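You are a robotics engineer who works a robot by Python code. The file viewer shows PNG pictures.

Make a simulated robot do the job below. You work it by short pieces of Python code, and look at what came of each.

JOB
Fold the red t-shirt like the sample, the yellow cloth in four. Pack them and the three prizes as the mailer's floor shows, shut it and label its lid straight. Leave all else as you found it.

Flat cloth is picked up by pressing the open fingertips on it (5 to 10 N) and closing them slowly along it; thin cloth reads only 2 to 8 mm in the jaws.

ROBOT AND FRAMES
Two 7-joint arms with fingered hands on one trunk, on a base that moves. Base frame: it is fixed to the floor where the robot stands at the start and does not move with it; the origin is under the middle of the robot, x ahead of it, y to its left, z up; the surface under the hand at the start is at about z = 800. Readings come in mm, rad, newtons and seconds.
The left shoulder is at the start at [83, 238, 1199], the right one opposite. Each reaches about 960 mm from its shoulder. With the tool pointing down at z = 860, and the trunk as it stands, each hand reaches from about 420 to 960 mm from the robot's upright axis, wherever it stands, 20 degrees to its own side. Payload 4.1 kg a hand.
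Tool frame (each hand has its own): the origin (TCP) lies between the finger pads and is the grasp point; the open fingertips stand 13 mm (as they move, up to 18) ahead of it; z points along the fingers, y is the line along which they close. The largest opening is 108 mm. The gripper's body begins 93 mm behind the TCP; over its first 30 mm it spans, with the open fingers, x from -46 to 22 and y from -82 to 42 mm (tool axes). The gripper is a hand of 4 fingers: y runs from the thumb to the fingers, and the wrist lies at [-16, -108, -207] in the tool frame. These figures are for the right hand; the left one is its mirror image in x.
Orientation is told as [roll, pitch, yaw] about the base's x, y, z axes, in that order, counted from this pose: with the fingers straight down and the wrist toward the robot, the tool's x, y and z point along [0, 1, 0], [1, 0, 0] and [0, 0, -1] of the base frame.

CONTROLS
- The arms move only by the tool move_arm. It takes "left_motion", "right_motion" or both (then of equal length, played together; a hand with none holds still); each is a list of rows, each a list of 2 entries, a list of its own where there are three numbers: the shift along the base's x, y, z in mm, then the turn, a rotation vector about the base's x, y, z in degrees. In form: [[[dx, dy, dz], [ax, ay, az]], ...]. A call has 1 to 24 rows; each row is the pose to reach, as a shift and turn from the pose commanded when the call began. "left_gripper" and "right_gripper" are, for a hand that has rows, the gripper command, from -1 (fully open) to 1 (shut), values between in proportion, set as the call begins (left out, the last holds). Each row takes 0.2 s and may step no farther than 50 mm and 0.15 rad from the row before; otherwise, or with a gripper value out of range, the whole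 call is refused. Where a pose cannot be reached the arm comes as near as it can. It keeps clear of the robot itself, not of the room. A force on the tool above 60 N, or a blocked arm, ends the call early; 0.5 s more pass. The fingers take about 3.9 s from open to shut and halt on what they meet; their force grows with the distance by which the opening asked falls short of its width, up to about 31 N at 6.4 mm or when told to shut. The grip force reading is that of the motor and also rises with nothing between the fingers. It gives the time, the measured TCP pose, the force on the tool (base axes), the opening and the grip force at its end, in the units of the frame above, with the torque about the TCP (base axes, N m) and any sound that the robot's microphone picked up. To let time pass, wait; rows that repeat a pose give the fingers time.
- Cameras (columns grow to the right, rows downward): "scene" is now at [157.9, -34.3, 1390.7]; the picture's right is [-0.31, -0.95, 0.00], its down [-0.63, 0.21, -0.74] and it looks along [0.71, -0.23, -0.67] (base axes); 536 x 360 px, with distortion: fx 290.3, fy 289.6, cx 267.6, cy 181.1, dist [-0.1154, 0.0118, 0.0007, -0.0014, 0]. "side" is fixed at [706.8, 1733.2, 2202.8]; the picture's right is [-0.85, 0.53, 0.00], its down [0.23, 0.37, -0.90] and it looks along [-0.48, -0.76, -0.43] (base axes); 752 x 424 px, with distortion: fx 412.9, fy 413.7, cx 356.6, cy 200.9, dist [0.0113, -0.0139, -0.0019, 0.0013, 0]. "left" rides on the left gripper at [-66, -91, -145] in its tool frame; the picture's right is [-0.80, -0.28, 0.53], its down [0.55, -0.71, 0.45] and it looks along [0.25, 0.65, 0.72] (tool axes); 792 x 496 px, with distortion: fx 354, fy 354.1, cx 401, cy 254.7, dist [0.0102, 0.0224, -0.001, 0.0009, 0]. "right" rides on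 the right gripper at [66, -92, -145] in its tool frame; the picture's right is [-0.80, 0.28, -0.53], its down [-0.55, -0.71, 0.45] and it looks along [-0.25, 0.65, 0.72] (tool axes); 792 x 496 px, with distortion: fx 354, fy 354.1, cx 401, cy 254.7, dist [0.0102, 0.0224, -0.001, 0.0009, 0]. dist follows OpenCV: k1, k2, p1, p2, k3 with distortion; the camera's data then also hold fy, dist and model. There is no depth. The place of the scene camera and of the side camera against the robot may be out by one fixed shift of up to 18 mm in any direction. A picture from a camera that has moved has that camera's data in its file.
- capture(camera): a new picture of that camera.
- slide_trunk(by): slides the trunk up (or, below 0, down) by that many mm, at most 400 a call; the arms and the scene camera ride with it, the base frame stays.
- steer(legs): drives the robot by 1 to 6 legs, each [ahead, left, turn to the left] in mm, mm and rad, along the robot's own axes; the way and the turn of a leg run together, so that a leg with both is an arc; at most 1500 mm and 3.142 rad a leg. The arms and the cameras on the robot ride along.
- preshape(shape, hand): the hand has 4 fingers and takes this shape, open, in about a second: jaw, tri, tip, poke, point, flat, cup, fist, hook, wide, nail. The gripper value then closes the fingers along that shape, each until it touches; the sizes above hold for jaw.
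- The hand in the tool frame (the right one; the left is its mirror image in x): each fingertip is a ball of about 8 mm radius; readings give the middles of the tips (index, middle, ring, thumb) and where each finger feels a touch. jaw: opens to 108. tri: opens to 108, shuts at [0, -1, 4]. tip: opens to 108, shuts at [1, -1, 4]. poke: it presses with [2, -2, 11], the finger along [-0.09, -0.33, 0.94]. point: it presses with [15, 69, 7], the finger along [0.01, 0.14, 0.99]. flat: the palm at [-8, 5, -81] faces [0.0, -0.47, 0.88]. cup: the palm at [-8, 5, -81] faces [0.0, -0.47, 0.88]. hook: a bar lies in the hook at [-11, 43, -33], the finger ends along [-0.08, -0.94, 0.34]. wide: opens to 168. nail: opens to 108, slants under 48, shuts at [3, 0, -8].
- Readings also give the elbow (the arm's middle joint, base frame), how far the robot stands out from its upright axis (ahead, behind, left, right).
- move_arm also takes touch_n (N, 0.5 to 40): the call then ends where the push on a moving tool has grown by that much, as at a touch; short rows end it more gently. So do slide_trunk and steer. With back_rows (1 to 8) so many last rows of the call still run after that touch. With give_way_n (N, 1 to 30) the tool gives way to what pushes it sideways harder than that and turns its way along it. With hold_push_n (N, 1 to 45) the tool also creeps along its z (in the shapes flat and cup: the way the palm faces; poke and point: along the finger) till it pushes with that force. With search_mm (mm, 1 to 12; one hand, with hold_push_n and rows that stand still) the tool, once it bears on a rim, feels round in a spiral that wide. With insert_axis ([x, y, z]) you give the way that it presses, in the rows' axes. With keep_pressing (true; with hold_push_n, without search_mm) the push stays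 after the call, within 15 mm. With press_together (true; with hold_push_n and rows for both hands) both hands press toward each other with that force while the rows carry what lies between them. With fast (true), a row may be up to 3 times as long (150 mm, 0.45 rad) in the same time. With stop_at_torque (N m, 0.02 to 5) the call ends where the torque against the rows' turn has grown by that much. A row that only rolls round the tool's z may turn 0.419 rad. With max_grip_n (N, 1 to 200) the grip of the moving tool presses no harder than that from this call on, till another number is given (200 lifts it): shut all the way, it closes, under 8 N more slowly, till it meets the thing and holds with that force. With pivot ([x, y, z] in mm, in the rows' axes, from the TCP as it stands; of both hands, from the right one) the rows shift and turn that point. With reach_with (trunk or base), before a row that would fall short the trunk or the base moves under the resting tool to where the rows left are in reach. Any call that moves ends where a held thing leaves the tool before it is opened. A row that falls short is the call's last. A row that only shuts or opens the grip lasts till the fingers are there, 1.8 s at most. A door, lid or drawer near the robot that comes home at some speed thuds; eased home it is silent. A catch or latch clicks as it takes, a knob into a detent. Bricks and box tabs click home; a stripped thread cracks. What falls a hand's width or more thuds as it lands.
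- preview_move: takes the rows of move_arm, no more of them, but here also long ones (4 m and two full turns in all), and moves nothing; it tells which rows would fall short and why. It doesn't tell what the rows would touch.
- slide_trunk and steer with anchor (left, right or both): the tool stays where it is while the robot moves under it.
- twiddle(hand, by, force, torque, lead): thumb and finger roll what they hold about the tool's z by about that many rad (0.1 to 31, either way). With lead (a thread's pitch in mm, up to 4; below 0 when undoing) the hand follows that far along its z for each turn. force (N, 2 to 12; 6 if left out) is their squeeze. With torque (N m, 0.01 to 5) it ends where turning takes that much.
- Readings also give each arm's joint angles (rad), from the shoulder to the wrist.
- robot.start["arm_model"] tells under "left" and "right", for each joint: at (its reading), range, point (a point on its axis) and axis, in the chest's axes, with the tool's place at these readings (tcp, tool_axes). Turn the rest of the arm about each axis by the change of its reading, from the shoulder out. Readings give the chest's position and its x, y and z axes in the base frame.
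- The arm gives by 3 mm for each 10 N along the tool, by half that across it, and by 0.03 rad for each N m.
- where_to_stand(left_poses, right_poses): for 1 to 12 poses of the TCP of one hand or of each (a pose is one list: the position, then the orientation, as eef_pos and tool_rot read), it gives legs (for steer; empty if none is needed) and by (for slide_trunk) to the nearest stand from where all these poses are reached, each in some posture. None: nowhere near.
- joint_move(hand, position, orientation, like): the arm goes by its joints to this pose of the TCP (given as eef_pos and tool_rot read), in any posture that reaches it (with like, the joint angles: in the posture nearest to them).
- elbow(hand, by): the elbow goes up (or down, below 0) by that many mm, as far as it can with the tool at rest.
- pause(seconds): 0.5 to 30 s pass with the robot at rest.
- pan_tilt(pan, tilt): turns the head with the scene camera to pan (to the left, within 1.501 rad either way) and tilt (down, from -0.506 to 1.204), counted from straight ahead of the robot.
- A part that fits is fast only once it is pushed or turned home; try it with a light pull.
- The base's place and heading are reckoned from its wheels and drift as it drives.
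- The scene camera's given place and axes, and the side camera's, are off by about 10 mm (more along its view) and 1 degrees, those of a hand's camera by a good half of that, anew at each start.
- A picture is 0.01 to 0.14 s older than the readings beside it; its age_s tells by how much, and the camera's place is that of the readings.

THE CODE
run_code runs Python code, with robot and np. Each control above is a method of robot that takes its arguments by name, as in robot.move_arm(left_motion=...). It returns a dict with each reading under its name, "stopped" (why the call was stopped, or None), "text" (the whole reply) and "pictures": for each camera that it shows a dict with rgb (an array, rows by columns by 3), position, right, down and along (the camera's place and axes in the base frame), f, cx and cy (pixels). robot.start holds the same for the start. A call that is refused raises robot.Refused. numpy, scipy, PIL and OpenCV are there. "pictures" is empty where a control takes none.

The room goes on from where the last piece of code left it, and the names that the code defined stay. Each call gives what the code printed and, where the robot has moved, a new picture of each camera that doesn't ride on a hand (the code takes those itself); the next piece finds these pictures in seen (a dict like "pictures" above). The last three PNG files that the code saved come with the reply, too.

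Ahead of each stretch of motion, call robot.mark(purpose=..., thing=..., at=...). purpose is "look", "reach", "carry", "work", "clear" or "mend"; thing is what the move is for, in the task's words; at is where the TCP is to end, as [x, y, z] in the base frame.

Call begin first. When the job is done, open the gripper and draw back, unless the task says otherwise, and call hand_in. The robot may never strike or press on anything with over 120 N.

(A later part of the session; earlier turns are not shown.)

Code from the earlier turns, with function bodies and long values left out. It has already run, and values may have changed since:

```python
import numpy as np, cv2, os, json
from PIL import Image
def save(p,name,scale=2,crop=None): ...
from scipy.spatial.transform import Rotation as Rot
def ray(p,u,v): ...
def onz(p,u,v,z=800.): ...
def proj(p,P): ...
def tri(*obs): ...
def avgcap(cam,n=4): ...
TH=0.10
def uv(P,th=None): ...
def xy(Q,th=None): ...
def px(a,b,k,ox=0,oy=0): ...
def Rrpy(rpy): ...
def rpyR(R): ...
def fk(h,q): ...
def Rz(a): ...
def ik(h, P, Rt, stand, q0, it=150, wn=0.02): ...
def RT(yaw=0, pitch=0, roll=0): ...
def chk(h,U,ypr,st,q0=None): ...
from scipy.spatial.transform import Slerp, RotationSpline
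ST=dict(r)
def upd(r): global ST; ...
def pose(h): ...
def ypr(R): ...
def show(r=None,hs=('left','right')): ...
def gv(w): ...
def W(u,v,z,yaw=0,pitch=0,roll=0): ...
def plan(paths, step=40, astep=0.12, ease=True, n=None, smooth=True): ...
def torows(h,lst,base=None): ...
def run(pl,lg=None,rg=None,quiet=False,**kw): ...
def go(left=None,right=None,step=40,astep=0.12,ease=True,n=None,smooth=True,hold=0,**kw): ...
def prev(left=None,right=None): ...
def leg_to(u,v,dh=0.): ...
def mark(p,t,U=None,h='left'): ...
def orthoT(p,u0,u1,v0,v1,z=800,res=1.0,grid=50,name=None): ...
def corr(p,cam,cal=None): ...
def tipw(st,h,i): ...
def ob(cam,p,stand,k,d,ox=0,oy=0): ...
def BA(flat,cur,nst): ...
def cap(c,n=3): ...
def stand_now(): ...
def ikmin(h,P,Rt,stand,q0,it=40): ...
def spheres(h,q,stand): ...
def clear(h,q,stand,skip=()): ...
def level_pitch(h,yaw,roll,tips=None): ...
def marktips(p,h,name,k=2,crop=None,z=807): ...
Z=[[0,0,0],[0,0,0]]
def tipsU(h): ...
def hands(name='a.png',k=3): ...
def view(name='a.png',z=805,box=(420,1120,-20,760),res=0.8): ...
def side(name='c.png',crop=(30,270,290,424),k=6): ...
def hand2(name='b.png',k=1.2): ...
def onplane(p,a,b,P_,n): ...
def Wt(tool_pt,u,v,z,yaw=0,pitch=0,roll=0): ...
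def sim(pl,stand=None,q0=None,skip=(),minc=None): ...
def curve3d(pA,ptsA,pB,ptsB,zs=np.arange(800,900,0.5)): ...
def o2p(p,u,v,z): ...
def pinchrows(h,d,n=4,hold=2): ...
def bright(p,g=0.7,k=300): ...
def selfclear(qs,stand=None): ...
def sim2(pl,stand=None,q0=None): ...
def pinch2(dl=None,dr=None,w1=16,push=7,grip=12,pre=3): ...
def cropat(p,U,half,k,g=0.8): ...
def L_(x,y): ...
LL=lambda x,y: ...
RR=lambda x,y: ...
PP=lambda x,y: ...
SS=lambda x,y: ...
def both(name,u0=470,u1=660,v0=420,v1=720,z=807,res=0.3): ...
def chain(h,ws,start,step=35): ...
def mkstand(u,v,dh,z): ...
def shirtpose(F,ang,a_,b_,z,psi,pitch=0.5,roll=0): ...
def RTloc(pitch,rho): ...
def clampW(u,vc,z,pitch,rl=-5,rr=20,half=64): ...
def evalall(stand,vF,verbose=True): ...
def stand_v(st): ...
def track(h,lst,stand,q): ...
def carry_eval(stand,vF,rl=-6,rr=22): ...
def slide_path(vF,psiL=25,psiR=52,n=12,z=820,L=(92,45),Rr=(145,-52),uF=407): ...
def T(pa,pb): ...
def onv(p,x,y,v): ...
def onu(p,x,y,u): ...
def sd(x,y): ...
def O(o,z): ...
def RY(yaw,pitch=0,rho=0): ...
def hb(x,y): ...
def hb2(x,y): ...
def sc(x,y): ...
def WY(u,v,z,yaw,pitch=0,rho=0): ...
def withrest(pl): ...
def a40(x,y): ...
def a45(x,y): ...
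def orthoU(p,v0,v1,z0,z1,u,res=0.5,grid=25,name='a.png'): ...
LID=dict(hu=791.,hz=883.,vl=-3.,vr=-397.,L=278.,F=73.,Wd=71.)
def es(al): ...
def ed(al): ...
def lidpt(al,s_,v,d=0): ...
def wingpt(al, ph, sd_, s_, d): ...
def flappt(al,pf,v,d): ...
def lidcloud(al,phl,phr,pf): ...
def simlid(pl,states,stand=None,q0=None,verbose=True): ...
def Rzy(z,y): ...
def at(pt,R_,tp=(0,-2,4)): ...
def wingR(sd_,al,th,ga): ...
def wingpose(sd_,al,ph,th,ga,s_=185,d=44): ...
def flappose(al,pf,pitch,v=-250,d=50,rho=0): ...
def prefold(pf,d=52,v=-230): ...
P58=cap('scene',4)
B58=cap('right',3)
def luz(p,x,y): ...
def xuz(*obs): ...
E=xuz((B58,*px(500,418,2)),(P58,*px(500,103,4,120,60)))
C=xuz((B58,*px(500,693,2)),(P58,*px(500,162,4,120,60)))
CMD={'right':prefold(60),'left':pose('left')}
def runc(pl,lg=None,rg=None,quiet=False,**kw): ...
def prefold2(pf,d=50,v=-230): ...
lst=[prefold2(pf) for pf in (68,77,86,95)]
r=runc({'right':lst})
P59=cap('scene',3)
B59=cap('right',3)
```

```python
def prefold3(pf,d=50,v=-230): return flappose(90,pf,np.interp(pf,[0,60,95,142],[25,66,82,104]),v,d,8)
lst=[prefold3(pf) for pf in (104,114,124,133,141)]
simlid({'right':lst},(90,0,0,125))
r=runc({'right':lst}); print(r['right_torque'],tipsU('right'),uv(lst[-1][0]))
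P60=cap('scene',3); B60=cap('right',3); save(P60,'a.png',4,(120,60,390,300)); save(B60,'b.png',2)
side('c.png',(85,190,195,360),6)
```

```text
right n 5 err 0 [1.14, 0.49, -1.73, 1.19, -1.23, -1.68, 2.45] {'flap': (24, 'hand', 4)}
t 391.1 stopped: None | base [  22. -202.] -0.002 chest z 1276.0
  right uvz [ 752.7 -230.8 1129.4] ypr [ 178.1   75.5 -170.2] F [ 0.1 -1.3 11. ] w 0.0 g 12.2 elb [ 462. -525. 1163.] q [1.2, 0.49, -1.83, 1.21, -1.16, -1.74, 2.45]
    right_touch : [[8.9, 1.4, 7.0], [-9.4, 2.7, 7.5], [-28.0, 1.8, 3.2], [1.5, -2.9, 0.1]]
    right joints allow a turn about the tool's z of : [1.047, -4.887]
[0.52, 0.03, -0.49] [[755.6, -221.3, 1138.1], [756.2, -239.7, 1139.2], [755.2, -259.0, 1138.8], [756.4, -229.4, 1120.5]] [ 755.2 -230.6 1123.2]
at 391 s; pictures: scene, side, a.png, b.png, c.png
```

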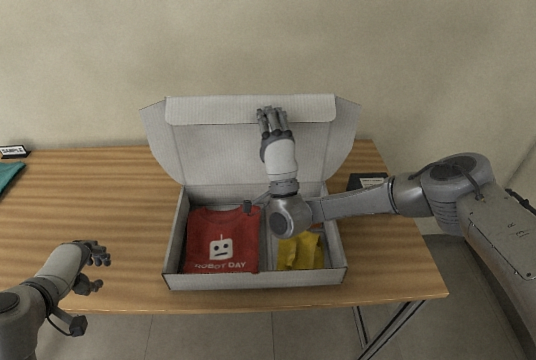

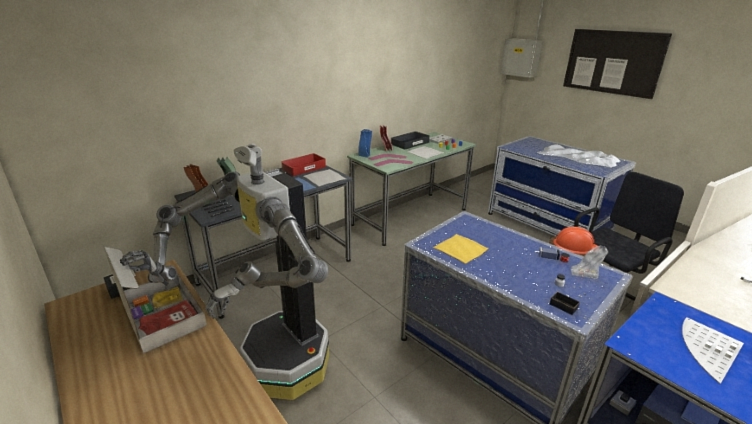

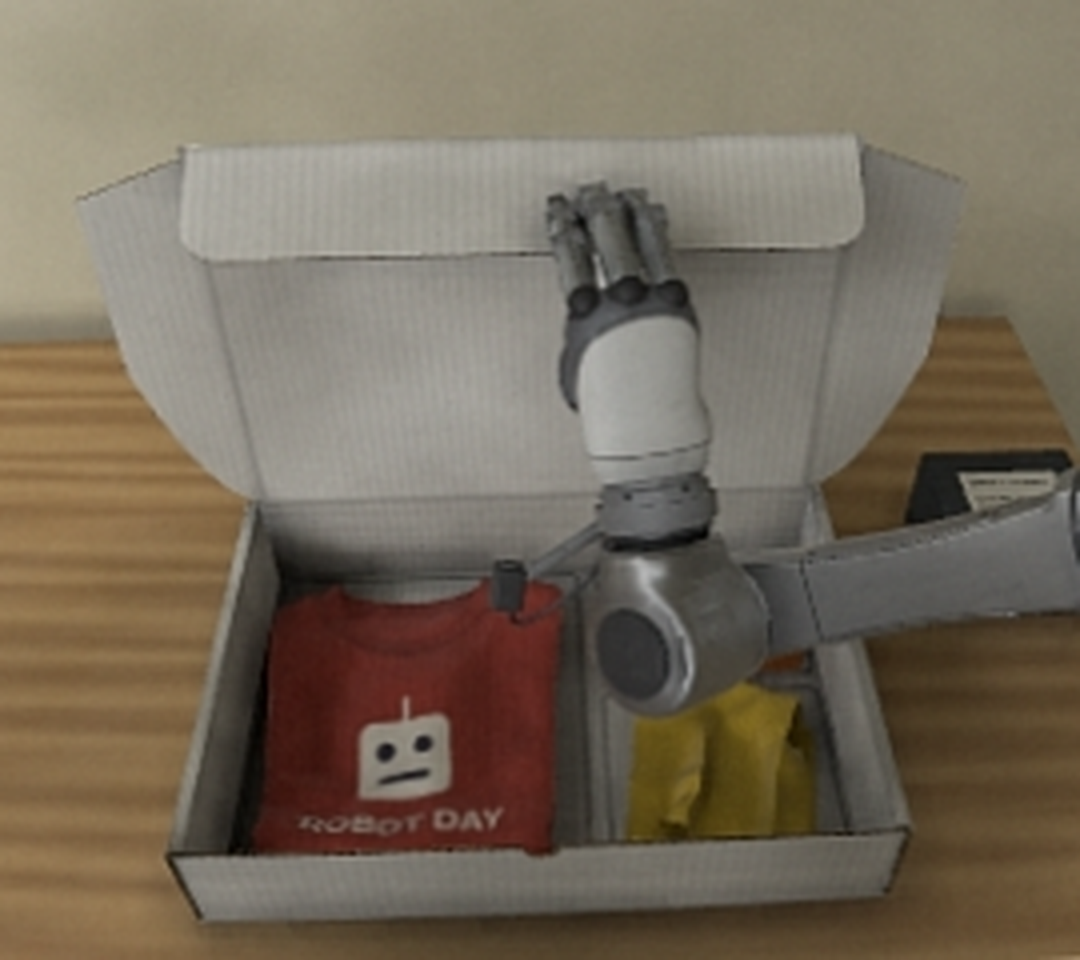

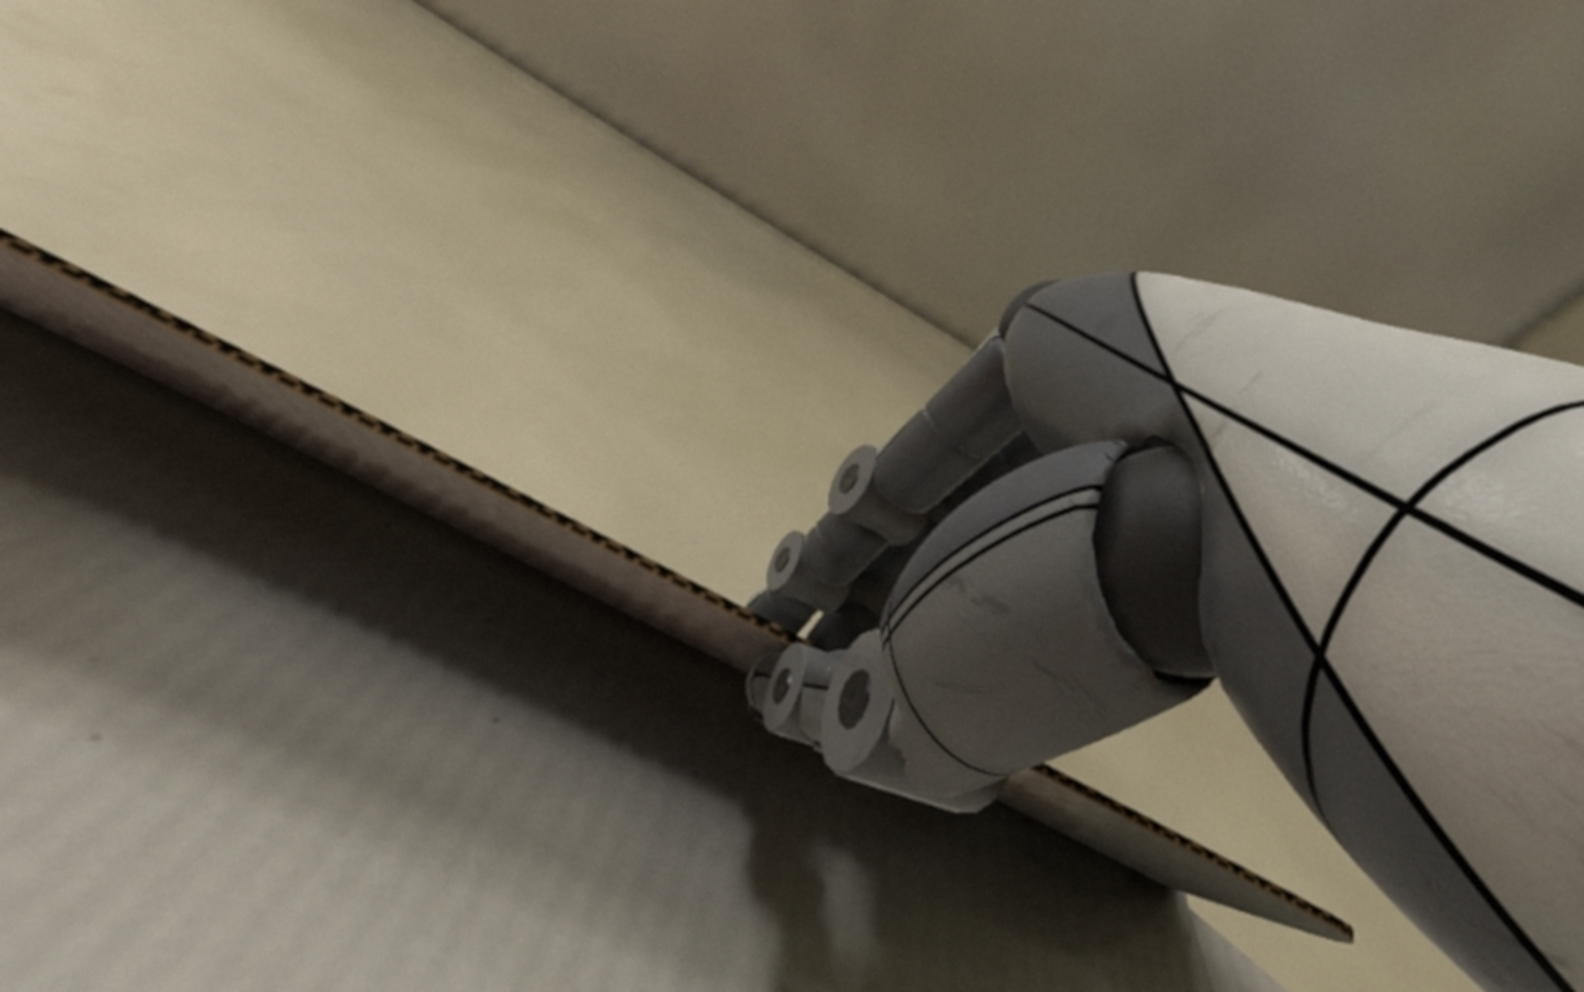

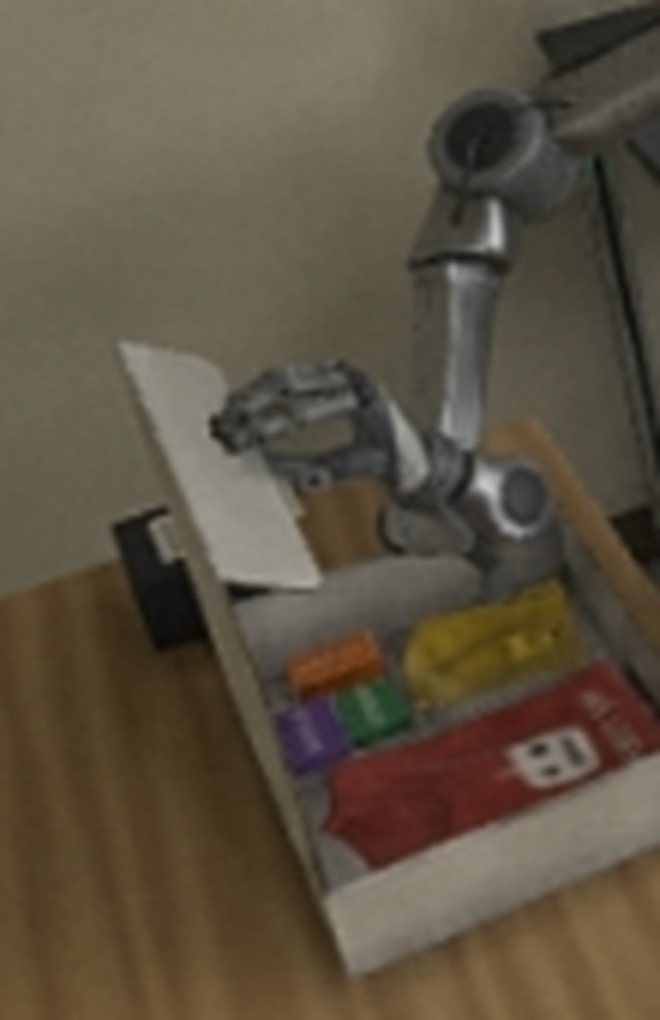

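```python
E=xuz((B60,*px(400,432,2)),(P60,*px(450,258,4,120,60))); C=xuz((B60,*px(400,510,2)),(P60,*px(450,141,4,120,60)))
print(E,C,np.linalg.norm(E-C),'flap from vertical',np.degrees(np.arctan2(C[0]-E[0],E[1]-C[1])),'lid',np.degrees(np.arctan2(C[1]-883,791-C[0])))
lst=[prefold3(pf,52) for pf in (130,118,107)]
r=runc({'right':lst}); print(r['right_torque'],tipsU('right'),uv(lst[-1][0]))
```

```text
[ 738.2 1118.3] [ 802.9 1156.6] 75.18630194390457 flap from vertical 120.62395890382612 lid 92.49046170083888
t 392.1 stopped: None | base [  22. -202.] -0.002 chest z 1275.5
  right uvz [ 735.5 -230.9 1151.4] ypr [ 5.6 88.   2.6] F [ 1.3 -1.5  3.5] w 0.0 g 11.5 elb [ 461. -569. 1199.] q [1.25, 0.64, -1.78, 1.6, -0.97, -1.62, 2.27]
    right_touch : [[9.5, 1.3, 5.9], [-9.5, 2.1, 5.3], [-28.0, 0.8, 2.1], [0.8, -1.9, 1.0]]
    right joints allow a turn about the tool's z of : [2.269, -3.665]
[0.37, 0.13, -0.32] [[739.2, -220.1, 1158.2], [740.7, -238.5, 1158.1], [739.8, -258.7, 1158.8], [737.3, -229.3, 1142.7]] [ 737.4 -230.6 1148. ]
at 392 s; pictures: scene, side
```

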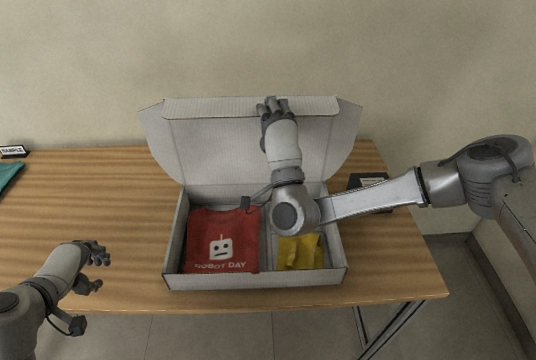

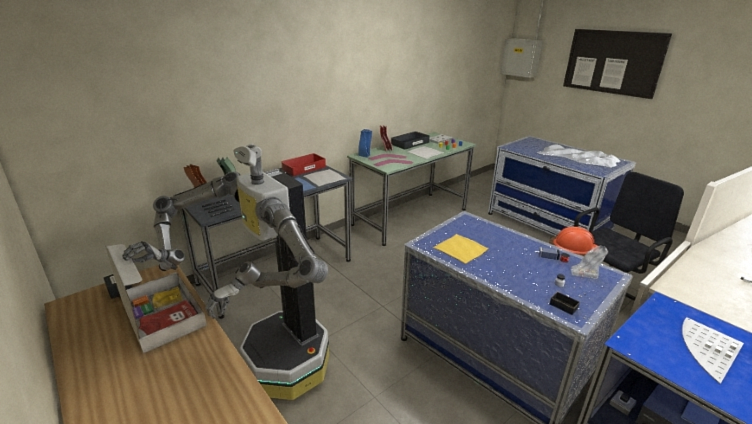

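```python
def wingR2(sd_,al,th,ga,psi):
    return wingR(sd_,al,th,ga)@Rot.from_rotvec([0,0,np.radians(psi)*sd_]).as_matrix()
def wingpose(sd_,al,ph,th,ga,psi=0,s_=185,d=46): return at(wingpt(al,ph,sd_,s_,d),wingR2(sd_,al,th,ga,psi))
print(uv(wingR2(-1,90,0,0,20)[:,1]*100))
st=stand_now()
def trial(thE,g0,g1,psi,alE,st,s_=185):
    A=[(90,ph,np.interp(ph,[0,70,100],[66,thE+8,thE]),g0,np.interp(ph,[0,100],[0,psi])) for ph in np.linspace(0,100,10)]+[(al,100,thE,np.interp(al,[alE,90],[g1,g0]),psi) for al in np.linspace(85,alE,9)]
    pw={'right':[wingpose(-1,*a_,s_=s_) for a_ in A]}
    q0={'right':track('right',chain('right',[WY(670,-260,1165,0,80,8),(xy([680,-470,1130]),wingR2(-1,90,40,30,-20)),pw['right'][0]],pose('right')),st,np.array(ST['right_joint angles']))[1][-1]}
    print((thE,g0,g1,psi,alE,round(st[3])),q0['right'].round(2).tolist(),end='')
    simlid(pw,[(a_[0],a_[1],a_[1],85) for a_ in A],st,q0)
for cfg in [(5,25,42,0,45),(5,25,42,20,45),(5,25,42,-20,45),(15,30,50,0,46),(15,30,50,20,46),(15,30,50,-20,46),(20,35,55,0,46)]:
    trial(*cfg,st)
st2=list(st); st2[3]=1180
for cfg in [(5,25,42,0,45),(15,30,50,0,46)]: trial(*cfg,tuple(st2))
```

```text
[ -0.  -94.   34.2]
(5, 25, 42, 0, 45, 1276) [0.68, 1.04, -0.86, 1.7, 0.46, -0.34, 2.09]  right n 19 err 26 [0.02, 0.09, -0.51, 1.66, -1.54, -1.09, 2.97] {'flap': (35, 'hand', 18), 'wingR': (22, 'hand', 18), 'table': (43, 'fore', 18), 'wR': (43, 'hand', 18), 'wF': (34, 'hand', 18)}
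(5, 25, 42, 20, 45, 1276) [0.68, 1.04, -0.86, 1.7, 0.46, -0.34, 2.09]  right n 19 err 10 [0.15, 0.32, -0.73, 1.58, -1.55, -1.32, 2.97] {'flap': (30, 'hand', 18), 'wingR': (20, 'hand', 18), 'table': (12, 'fore', 18), 'wR': (33, 'hand', 18), 'wF': (18, 'wrist', 18)}
(5, 25, 42, -20, 45, 1276) [0.68, 1.04, -0.86, 1.7, 0.46, -0.34, 2.09]  right n 19 err 17 [-0.09, -0.25, -0.26, 1.75, -1.49, -0.78, 2.97] {'flap': (33, 'hand', 18), 'wingR': (25, 'hand', 18), 'wR': (39, 'hand', 18)}
(15, 30, 50, 0, 46, 1276) [0.73, 1.06, -0.9, 1.73, 0.53, -0.42, 2.02]  right n 19 err 0 [0.11, 0.33, -0.71, 1.79, -1.23, -1.24, 2.84] {'flap': (23, 'hand', 18), 'wingR': (22, 'hand', 18)}
(15, 30, 50, 20, 46, 1276) [0.73, 1.06, -0.9, 1.73, 0.53, -0.42, 2.02]  right n 19 err 0 [0.15, 0.45, -0.79, 1.72, -1.39, -1.23, 2.79] {'flap': (24, 'hand', 18), 'wingR': (19, 'hand', 18), 'table': (42, 'fore', 18), 'wF': (42, 'fore', 16)}
(15, 30, 50, -20, 46, 1276) [0.73, 1.06, -0.9, 1.73, 0.53, -0.42, 2.02]  right n 19 err 0 [0.06, 0.17, -0.59, 1.87, -1.07, -1.21, 2.85] {'flap': (20, 'hand', 18), 'wingR': (21, 'hand', 18)}
(20, 35, 55, 0, 46, 1276) [0.78, 1.08, -0.92, 1.75, 0.6, -0.51, 1.95]  right n 19 err 0 [0.17, 0.43, -0.8, 1.86, -1.1, -1.31, 2.73] {'flap': (14, 'hand', 18), 'wingR': (20, 'hand', 18)}
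(5, 25, 42, 0, 45, 1180) [0.74, 1.07, -0.68, 1.82, 0.75, -0.56, 1.87]  right n 19 err 0 [0.2, 0.25, -0.67, 1.89, -1.26, -1.38, 2.83] {'flap': (37, 'hand', 18), 'wingR': (24, 'hand', 18), 'table': (42, 'fore', 18), 'wR': (41, 'hand', 18), 'wF': (28, 'fore', 17)}
(15, 30, 50, 0, 46, 1180) [0.78, 1.08, -0.69, 1.83, 0.8, -0.65, 1.81]  right n 19 err 0 [0.26, 0.41, -0.77, 2.02, -1.04, -1.45, 2.62] {'flap': (23, 'hand', 18), 'wingR': (22, 'hand', 18)}
at 392 s; pictures: none, as the robot has not moved
```

```python
G0=32
def wB(sd_,ph,d=42): return wingpose(sd_,90,ph,np.interp(ph,[0,70,104],[66,22,15]),G0,0,185,d)
def back(P,dist): return (P[0]-P[1][:,2]*dist,P[1])
mark('clear','mailer lid flap',[680,-245,1168])
r=runc({'right':[WY(737,-231,1158,0,86,8),WY(736,-231,1162,0,85,8),WY(734,-231,1163,0,85,8)]},rg=gv(40))
pr=plan({'right':[WY(672,-245,1170,0,80,8),(xy([655,-440,1150]),wingR2(-1,90,32,32,-35)),(xy([735,-535,1122]),wingR2(-1,90,62,32,-5)),back(wB(-1,0),55)],
         'left':[W(540,130,1000,-5,30,-5),(xy([650,140,1085]),wingR2(1,90,40,40,-35)),(xy([735,135,1122]),wingR2(1,90,62,32,-5)),back(wB(1,0),55)]},step=42,astep=0.14)
q=simlid(pr,(90,0,0,85))
for h in pr: print(h,[uv(P_).round().tolist() for P_,R_ in pr[h][::3]])
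print(robot.preview_move(left_motion=torows('left',pr['left'][-24:],pose('left')),right_motion=torows('right',pr['right'][-24:],pose('right')))['text'])
```

```text
t 393.8 stopped: None | base [  22. -202.] -0.002 chest z 1275.5
  right uvz [ 734.  -230.7 1163.7] ypr [ 2.1 85.2  6.1] F [ 0.6  0.2 -1. ] w 40.5 g 0.0 elb [ 460. -577. 1209.] q [1.26, 0.66, -1.75, 1.66, -0.92, -1.59, 2.23]
    right joints allow a turn about the tool's z of : [2.269, -3.665]
  right n 32 err 16 [0.6, 0.22, 0.32, 1.79, 0.61, -1.39, 0.83] {}
  left n 32 err 0 [0.56, 1.0, -0.49, 1.82, 0.83, -0.68, 1.57] {}
  self (241, 'cam', 'cam', 7)
right [[715.0, -234.0, 1166.0], [672.0, -246.0, 1170.0], [667.0, -265.0, 1169.0], [662.0, -294.0, 1168.0], [658.0, -332.0, 1164.0], [656.0, -378.0, 1159.0], [655.0, -423.0, 1153.0], [662.0, -468.0, 1146.0], [693.0, -512.0, 1137.0], [726.0, -534.0, 1126.0], [759.0, -507.0, 1108.0]]
left [[502.0, 120.0, 956.0], [542.0, 130.0, 1001.0], [564.0, 133.0, 1021.0], [585.0, 136.0, 1039.0], [602.0, 138.0, 1054.0], [618.0, 139.0, 1066.0], [639.0, 140.0, 1079.0], [667.0, 140.0, 1096.0], [696.0, 138.0, 1113.0], [726.0, 136.0, 1122.0], [759.0, 106.0, 1109.0]]
every row is in reach
left fingertips at the last pose, as now bent (base frame): [[783.0, 165.0, 1105.0], [777.0, 173.0, 1089.0], [771.0, 185.0, 1076.0], [743.0, 149.0, 1097.0]]
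right fingertips at the last pose, as now bent (base frame): [[846.0, -407.0, 1105.0], [843.0, -416.0, 1089.0], [839.0, -429.0, 1075.0], [790.0, -396.0, 1096.0]]
at 394 s; pictures: scene, side
```

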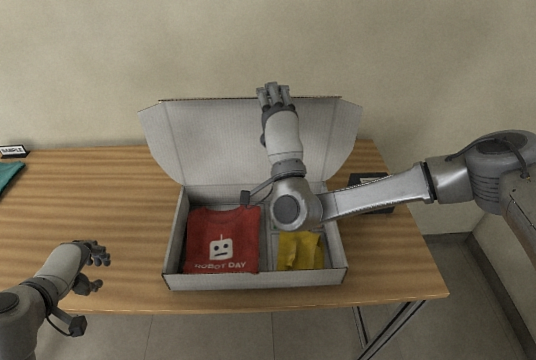

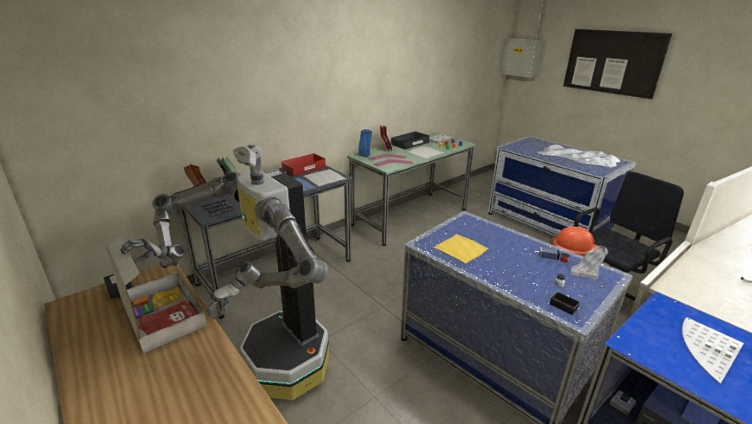

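```python
def sl(R1,R2,t): return Slerp([0,1],Rot.from_matrix([R1,R2]))(t).as_matrix()
TR=back(wB(-1,0),55); TL=back(wB(1,0),55); Rr=pose('right')[1]; Rl=pose('left')[1]
pr=plan({'right':[(xy([675,-250,1170]),sl(Rr,TR[1],0.08)),(xy([660,-440,1152]),sl(Rr,TR[1],0.55)),(xy([738,-530,1120]),sl(Rr,TR[1],0.92)),TR],
         'left':[(xy([520,122,975]),sl(Rl,TL[1],0.12)),(xy([650,138,1085]),sl(Rl,TL[1],0.6)),(xy([738,130,1120]),sl(Rl,TL[1],0.92)),TL]},step=42,astep=0.14)
q=simlid(pr,(90,0,0,85))
A=[(90,ph) for ph in np.linspace(0,104,11)]
def wC(sd_,al,ph=103,d=42): return wingpose(sd_,al,ph,15,np.interp(al,[46,90],[48,G0]),0,185,d)
pw={h:[wB(sg,ph) for al,ph in A]+[wC(sg,al) for al in np.linspace(85,46,9)] for h,sg in (('left',1),('right',-1))}
simlid(pw,[(90,min(ph,97),min(ph,97),85) for al,ph in A]+[(al,97,97,85) for al in np.linspace(85,46,9)],None,q)
rows={h:torows(h,pr[h][2::3]+pw[h][::2]+[pw[h][-1]],pose(h)) for h in pr}
print(robot.preview_move(left_motion=rows['left'],right_motion=rows['right'])['text'])
```

```text
right n 16 err 0 [0.99, 1.31, -1.32, 1.73, 0.21, -0.21, 2.56] {}
  left n 16 err 0 [0.7, 1.19, -0.82, 1.81, 0.71, -0.46, 1.88] {}
  self (250, 'cam', 'cam', 1)
  left n 20 err 0 [0.11, 0.33, -0.69, 1.78, -1.26, -1.21, 2.88] {'flap': (22, 'hand', 19), 'wingL': (17, 'hand', 19)}
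  right n 20 err 0 [0.19, 0.42, -0.82, 1.78, -1.18, -1.34, 2.94] {'flap': (22, 'hand', 19), 'wingR': (17, 'hand', 19)}
  self (117, 'fore', 'fore', 10)
every row is in reach
left fingertips at the last pose, as now bent (base frame): [[634.0, 71.0, 1001.0], [632.0, 74.0, 982.0], [627.0, 78.0, 965.0], [628.0, 32.0, 984.0]]
right fingertips at the last pose, as now bent (base frame): [[677.0, -349.0, 1002.0], [677.0, -353.0, 984.0], [672.0, -357.0, 966.0], [660.0, -298.0, 981.0]]
at 394 s; pictures: scene, side
```

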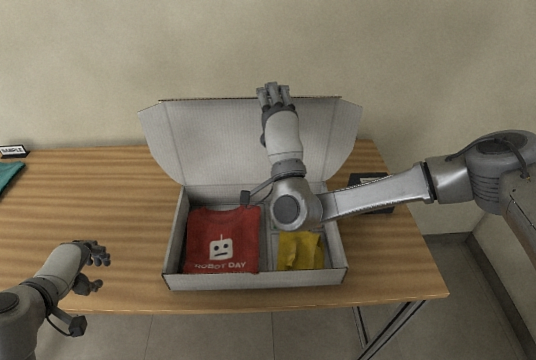

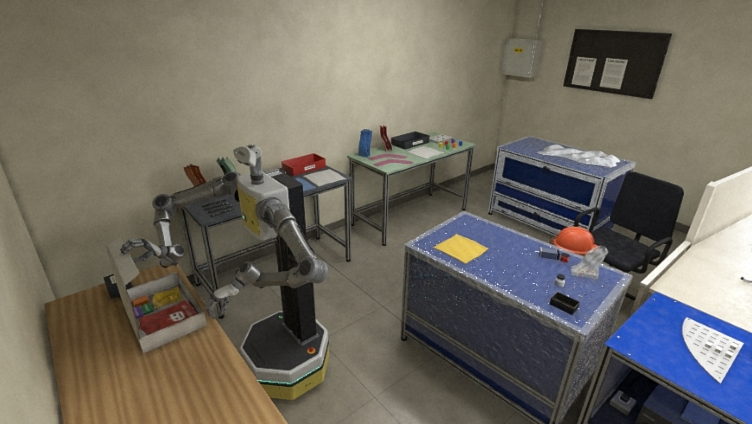

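```python
mark('reach','mailer lid wings',uv(wB(1,0)[0]))
r=run(pr,lg=gv(40))
A61=cap('left',3); B61=cap('right',3); P61=cap('scene',3)
Image.fromarray(np.hstack([A61['rgb'],B61['rgb']]).astype(np.uint8)).save('b.png')
save(P61,'a.png',4,(100,60,410,300))
side('c.png',(70,190,215,360),6)
print(tipsU('left'),tipsU('right'))
```

```text
t 398.1 stopped: None | base [  22. -202.] -0.002 chest z 1275.8
  right uvz [ 773.7 -485.4 1098.1] ypr [-23.9  -0.2  57.8] F [ 1.4 -1.1 -0.6] w 40.5 g 0.0 elb [ 306. -769. 1272.] q [1.03, 1.32, -1.38, 1.73, 0.13, -0.2, 2.67]
  left uvz [ 773.8   85.  1098.9] ypr [ 23.9  -0.1 -57.8] F [1.  0.8 1.6] w 38.4 g 0.0 elb [ 288.  360. 1194.] q [0.71, 1.2, -0.83, 1.82, 0.71, -0.45, 1.89]
    left joints allow a turn about the tool's z of : [2.094, -2.793]
    right joints allow a turn about the tool's z of : [2.618, -2.094]
[[802.7, 88.9, 1104.5], [797.4, 97.8, 1088.2], [793.0, 109.5, 1075.2], [748.4, 71.9, 1095.9]] [[802.4, -489.6, 1103.5], [798.9, -497.3, 1088.6], [793.6, -509.9, 1073.9], [747.6, -472.1, 1095.0]]
at 398 s; pictures: scene, side, b.png, a.png, c.png
```

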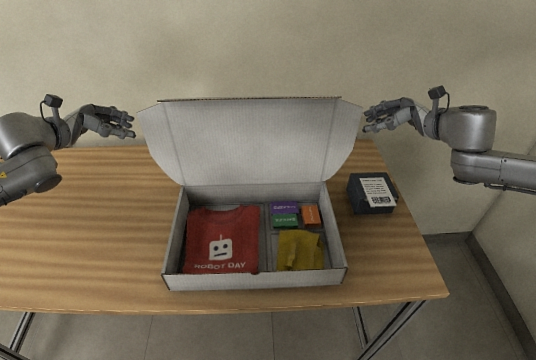

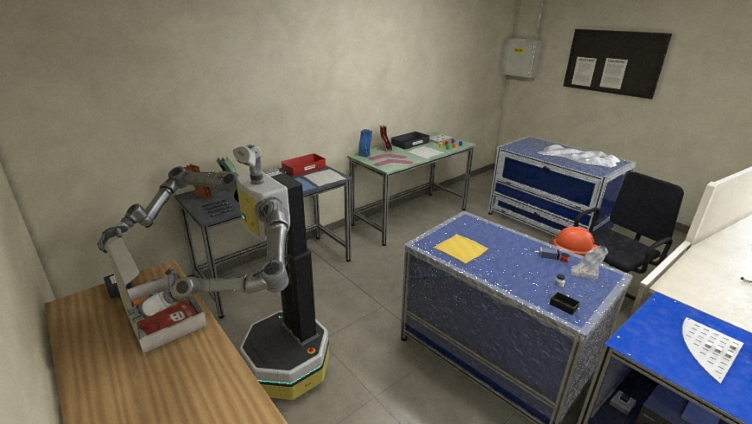

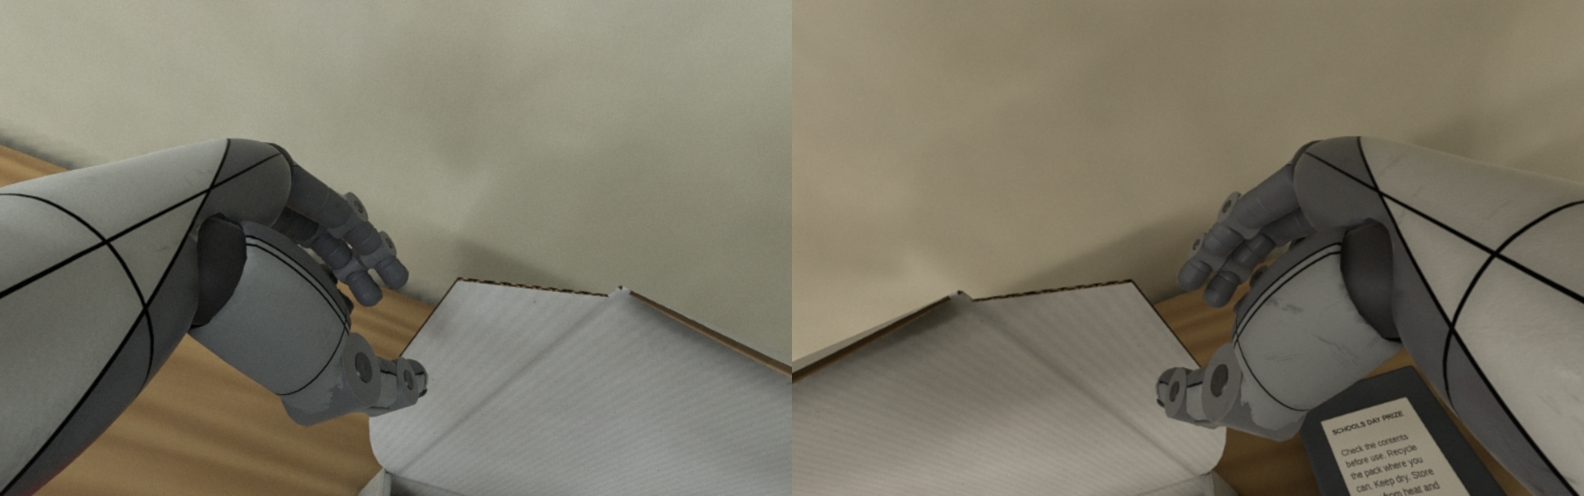

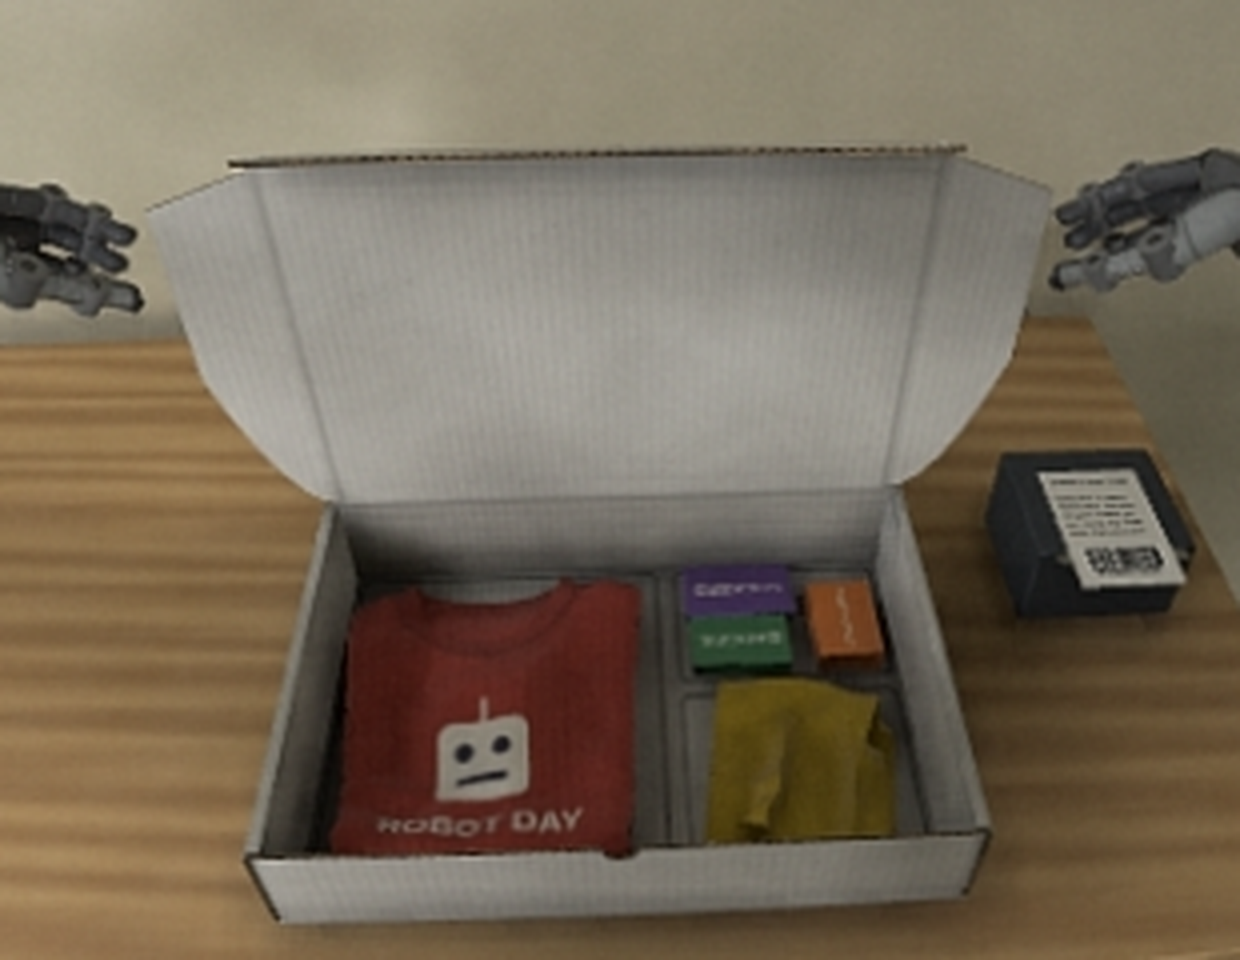

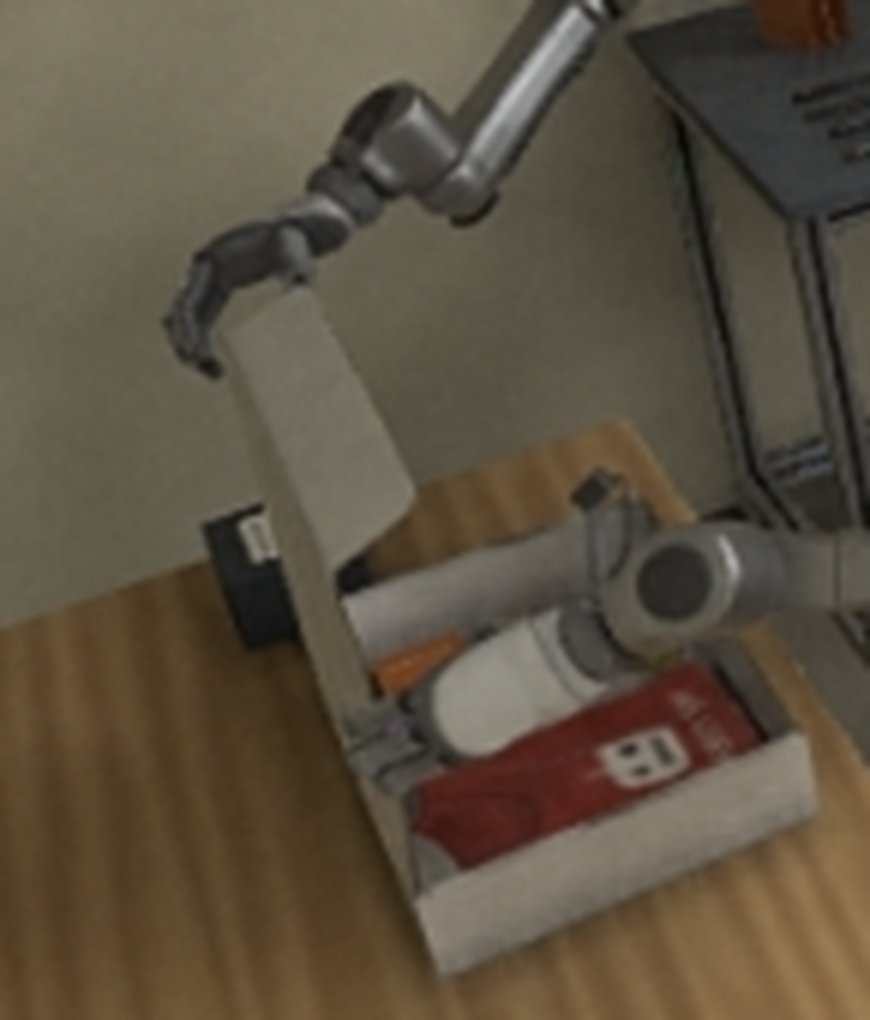

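```python
def s61(x,y): return (P61,*px(x,y,4,100,60))
for nm,o1,o2 in [('L corner',(A61,459,279),s61(146,211)),('R corner',(B61,340,280),s61(1050,188)),('L root',(A61,609,294),s61(243,172)),('R root',(B61,182,299),s61(958,157))]:
    X,e=tri(o1,o2); print(nm,uv(X),e)
print([uv(onz(*s61(*q_),885)).round(1).tolist() for q_ in [(246,856),(990,829),(327,503),(901,487)]])
simlid(pw,[(90,min(ph,97),min(ph,97),62) for al,ph in A]+[(al,97,97,62) for al in np.linspace(85,46,9)])
```

```text
L corner [ 784.5   63.5 1130.4] [1.3, 1.3]
R corner [ 791.5 -467.  1127.6] [1.3, 1.3]
L root [ 780.6   -0.6 1156.4] [2.7, 2.7]
R root [ 782.5 -403.9 1155.1] [1.2, 1.2]
[[509.8, 3.6, 885.0], [512.2, -409.8, 885.0], [790.0, 5.6, 885.0], [792.1, -409.5, 885.0]]
  left n 20 err 0 [0.11, 0.33, -0.69, 1.78, -1.26, -1.21, 2.89] {'flap': (32, 'cam', 19), 'wingL': (17, 'hand', 19)}
  right n 20 err 0 [0.2, 0.43, -0.83, 1.78, -1.18, -1.36, 2.94] {'flap': (32, 'cam', 19), 'wingR': (17, 'hand', 19)}
  self (119, 'fore', 'fore', 10)
at 398 s; pictures: none, as the robot has not moved
```

```python
LID.update(hu=790.,vl=-4.5,vr=-398.5)
def wB(sd_,ph,d=42): return wingpose(sd_,89.3,ph,np.interp(ph,[0,70,104],[66,22,15]),G0,0,185,d)
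pl=plan({'left':[wB(1,0)],'right':[wB(-1,0)]},step=18)
r=run(pl); CMD={'left':wB(1,0),'right':wB(-1,0)}
r=upd(robot.move_arm(left_motion=[Z],right_motion=[Z],left_gripper=1,right_gripper=1,max_grip_n=14)); show(r)
print(tipsU('left'),tipsU('right'))
a=cap('left',2); b=cap('right',2)
Image.fromarray(np.hstack([a['rgb'],b['rgb']]).astype(np.uint8)).save('b.png')
```

```text
t 400.1 stopped: None | base [  22. -202.] -0.002 chest z 1275.8
  left uvz [ 787.1   41.3 1070.9] ypr [ 24.3   0.8 -58.2] F [2.7 1.8 2.3] w 38.4 g 0.1 elb [ 308.  330. 1146.] q [0.68, 1.04, -0.8, 1.78, 0.56, -0.52, 1.92]
  right uvz [ 787.3 -444.5 1071.5] ypr [-23.9   0.7  58.1] F [ 1.1 -0.6 -0.8] w 40.5 g 0.1 elb [ 330. -750. 1235.] q [0.98, 1.2, -1.32, 1.69, 0.08, -0.28, 2.65]
    left joints allow a turn about the tool's z of : [2.094, -2.793]
    right joints allow a turn about the tool's z of : [2.618, -2.094]
t 402.4 stopped: None | base [  22. -202.] -0.002 chest z 1275.8
  left uvz [ 787.3   41.1 1070.6] ypr [ 24.2   0.8 -58.2] F [3.8 0.  2.2] w 1.9 g 14.3 elb [ 309.  330. 1146.] q [0.68, 1.04, -0.8, 1.78, 0.56, -0.51, 1.92]
  right uvz [ 787.5 -443.9 1071.1] ypr [-23.8   0.8  58.1] F [ 0.9  0.8 -0.8] w 3.8 g 14.2 elb [ 330. -750. 1234.] q [0.98, 1.2, -1.31, 1.69, 0.08, -0.27, 2.65]
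    left_mean force : [2.95, 1.64, 2.3]
    left_touch : [[-6.8, 0.4, 2.7], [11.7, 3.9, 1.3], [28.8, 9.6, -2.1], [-2.6, -3.4, 4.4]]
    right_mean force : [1.07, -0.08, -0.96]
    right_touch : [[5.5, -2.1, 1.3], [-9.6, 2.0, 2.0], [-29.1, 7.1, -1.3], [1.7, -5.7, 3.2]]
    left joints allow a turn about the tool's z of : [2.094, -2.793]
    right joints allow a turn about the tool's z of : [2.618, -2.094]
[[794.4, 35.6, 1076.0], [795.3, 46.2, 1060.7], [796.6, 61.3, 1046.5], [781.9, 34.6, 1069.7]] [[793.8, -439.8, 1075.5], [793.5, -447.8, 1061.3], [793.7, -462.9, 1048.1], [778.6, -437.9, 1070.0]]
at 402 s; pictures: scene, side, b.png
```

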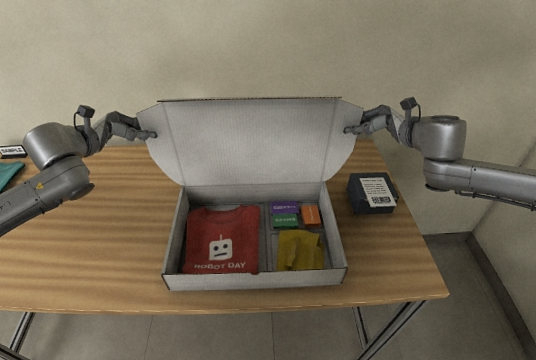

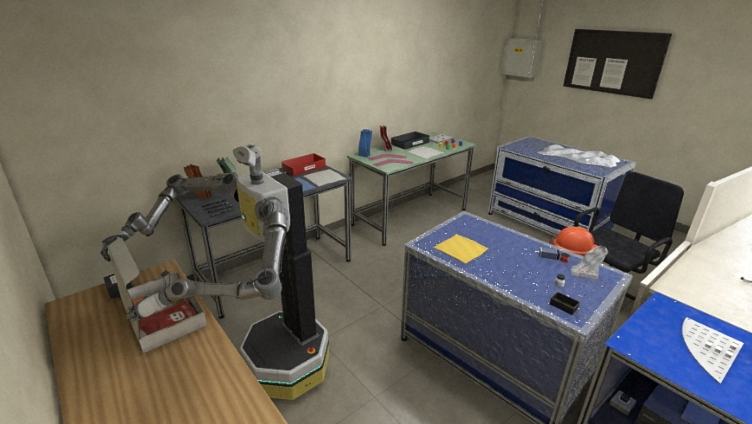

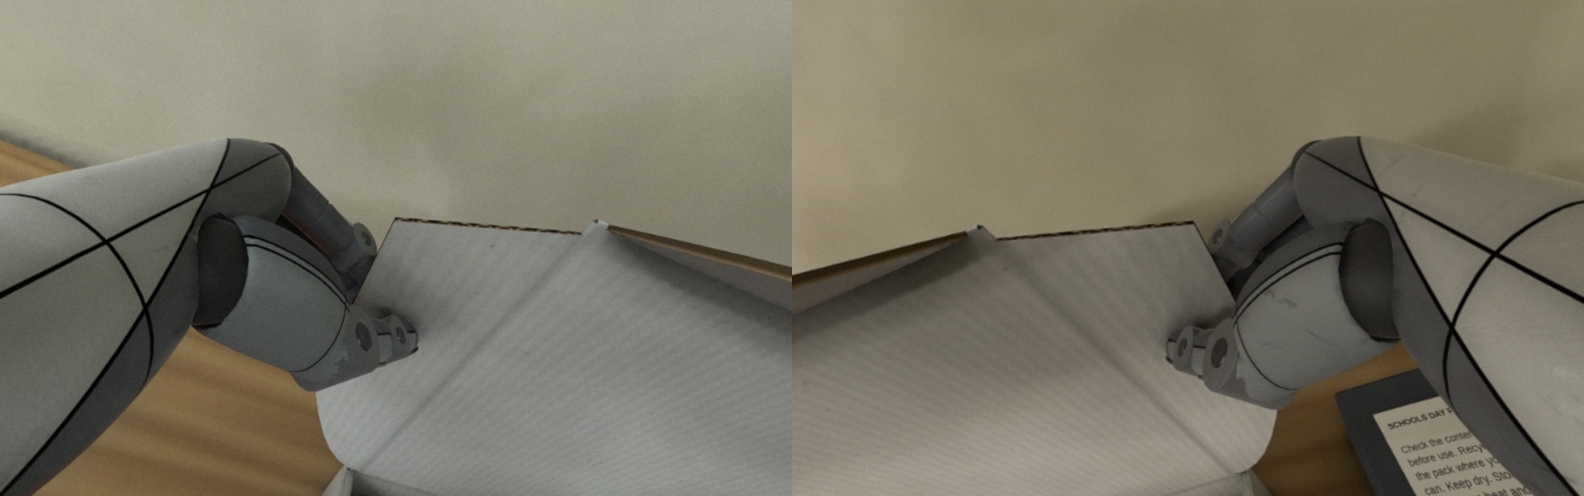

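```python
mark('work','mailer lid wings',uv(wB(1,104)[0]))
phs=(7,16,26,36,46,56,66)
r=runc({'left':[wB(1,p_) for p_ in phs],'right':[wB(-1,p_) for p_ in phs]})
print(uv(CMD['left'][0]),uv(CMD['right'][0]))
a=cap('left',2); b=cap('right',2)
Image.fromarray(np.hstack([a['rgb'],b['rgb']]).astype(np.uint8)).save('b.png')
p=cap('scene',2); save(p,'a.png',4,(100,60,410,300))
```

```text
t 404.4 stopped: None | base [  22. -202.] -0.002 chest z 1276.5
  left uvz [ 744.9   19.1 1070.8] ypr [ 66.3   0.4 -58.6] F [1.3 8.1 0.7] w 2.5 g 14.0 elb [ 325.  230. 1036.] q [0.59, 0.66, -0.72, 1.98, -0.18, -1.49, 2.44]
  right uvz [ 745.1 -422.7 1071.4] ypr [-65.8   0.7  58.6] F [-0.1 -8.8  0.6] w 4.2 g 14.5 elb [ 343. -670. 1086.] q [0.7, 0.79, -0.91, 2.0, -0.1, -1.5, 2.63]
    left_touch : [[-9.4, 2.2, 4.8], [11.4, 3.0, 1.8], None, [-1.5, -1.6, 3.7]]
    right_touch : [[7.8, -0.2, 3.6], [-9.9, 1.5, 2.6], None, [1.1, -1.8, 2.6]]
    left joints allow a turn about the tool's z of : [1.92, -1.222]
    right joints allow a turn about the tool's z of : [1.222, -4.014]
[ 747.1   15.8 1069.6] [ 747.1 -418.8 1069.6]
at 404 s; pictures: scene, side, b.png, a.png
```

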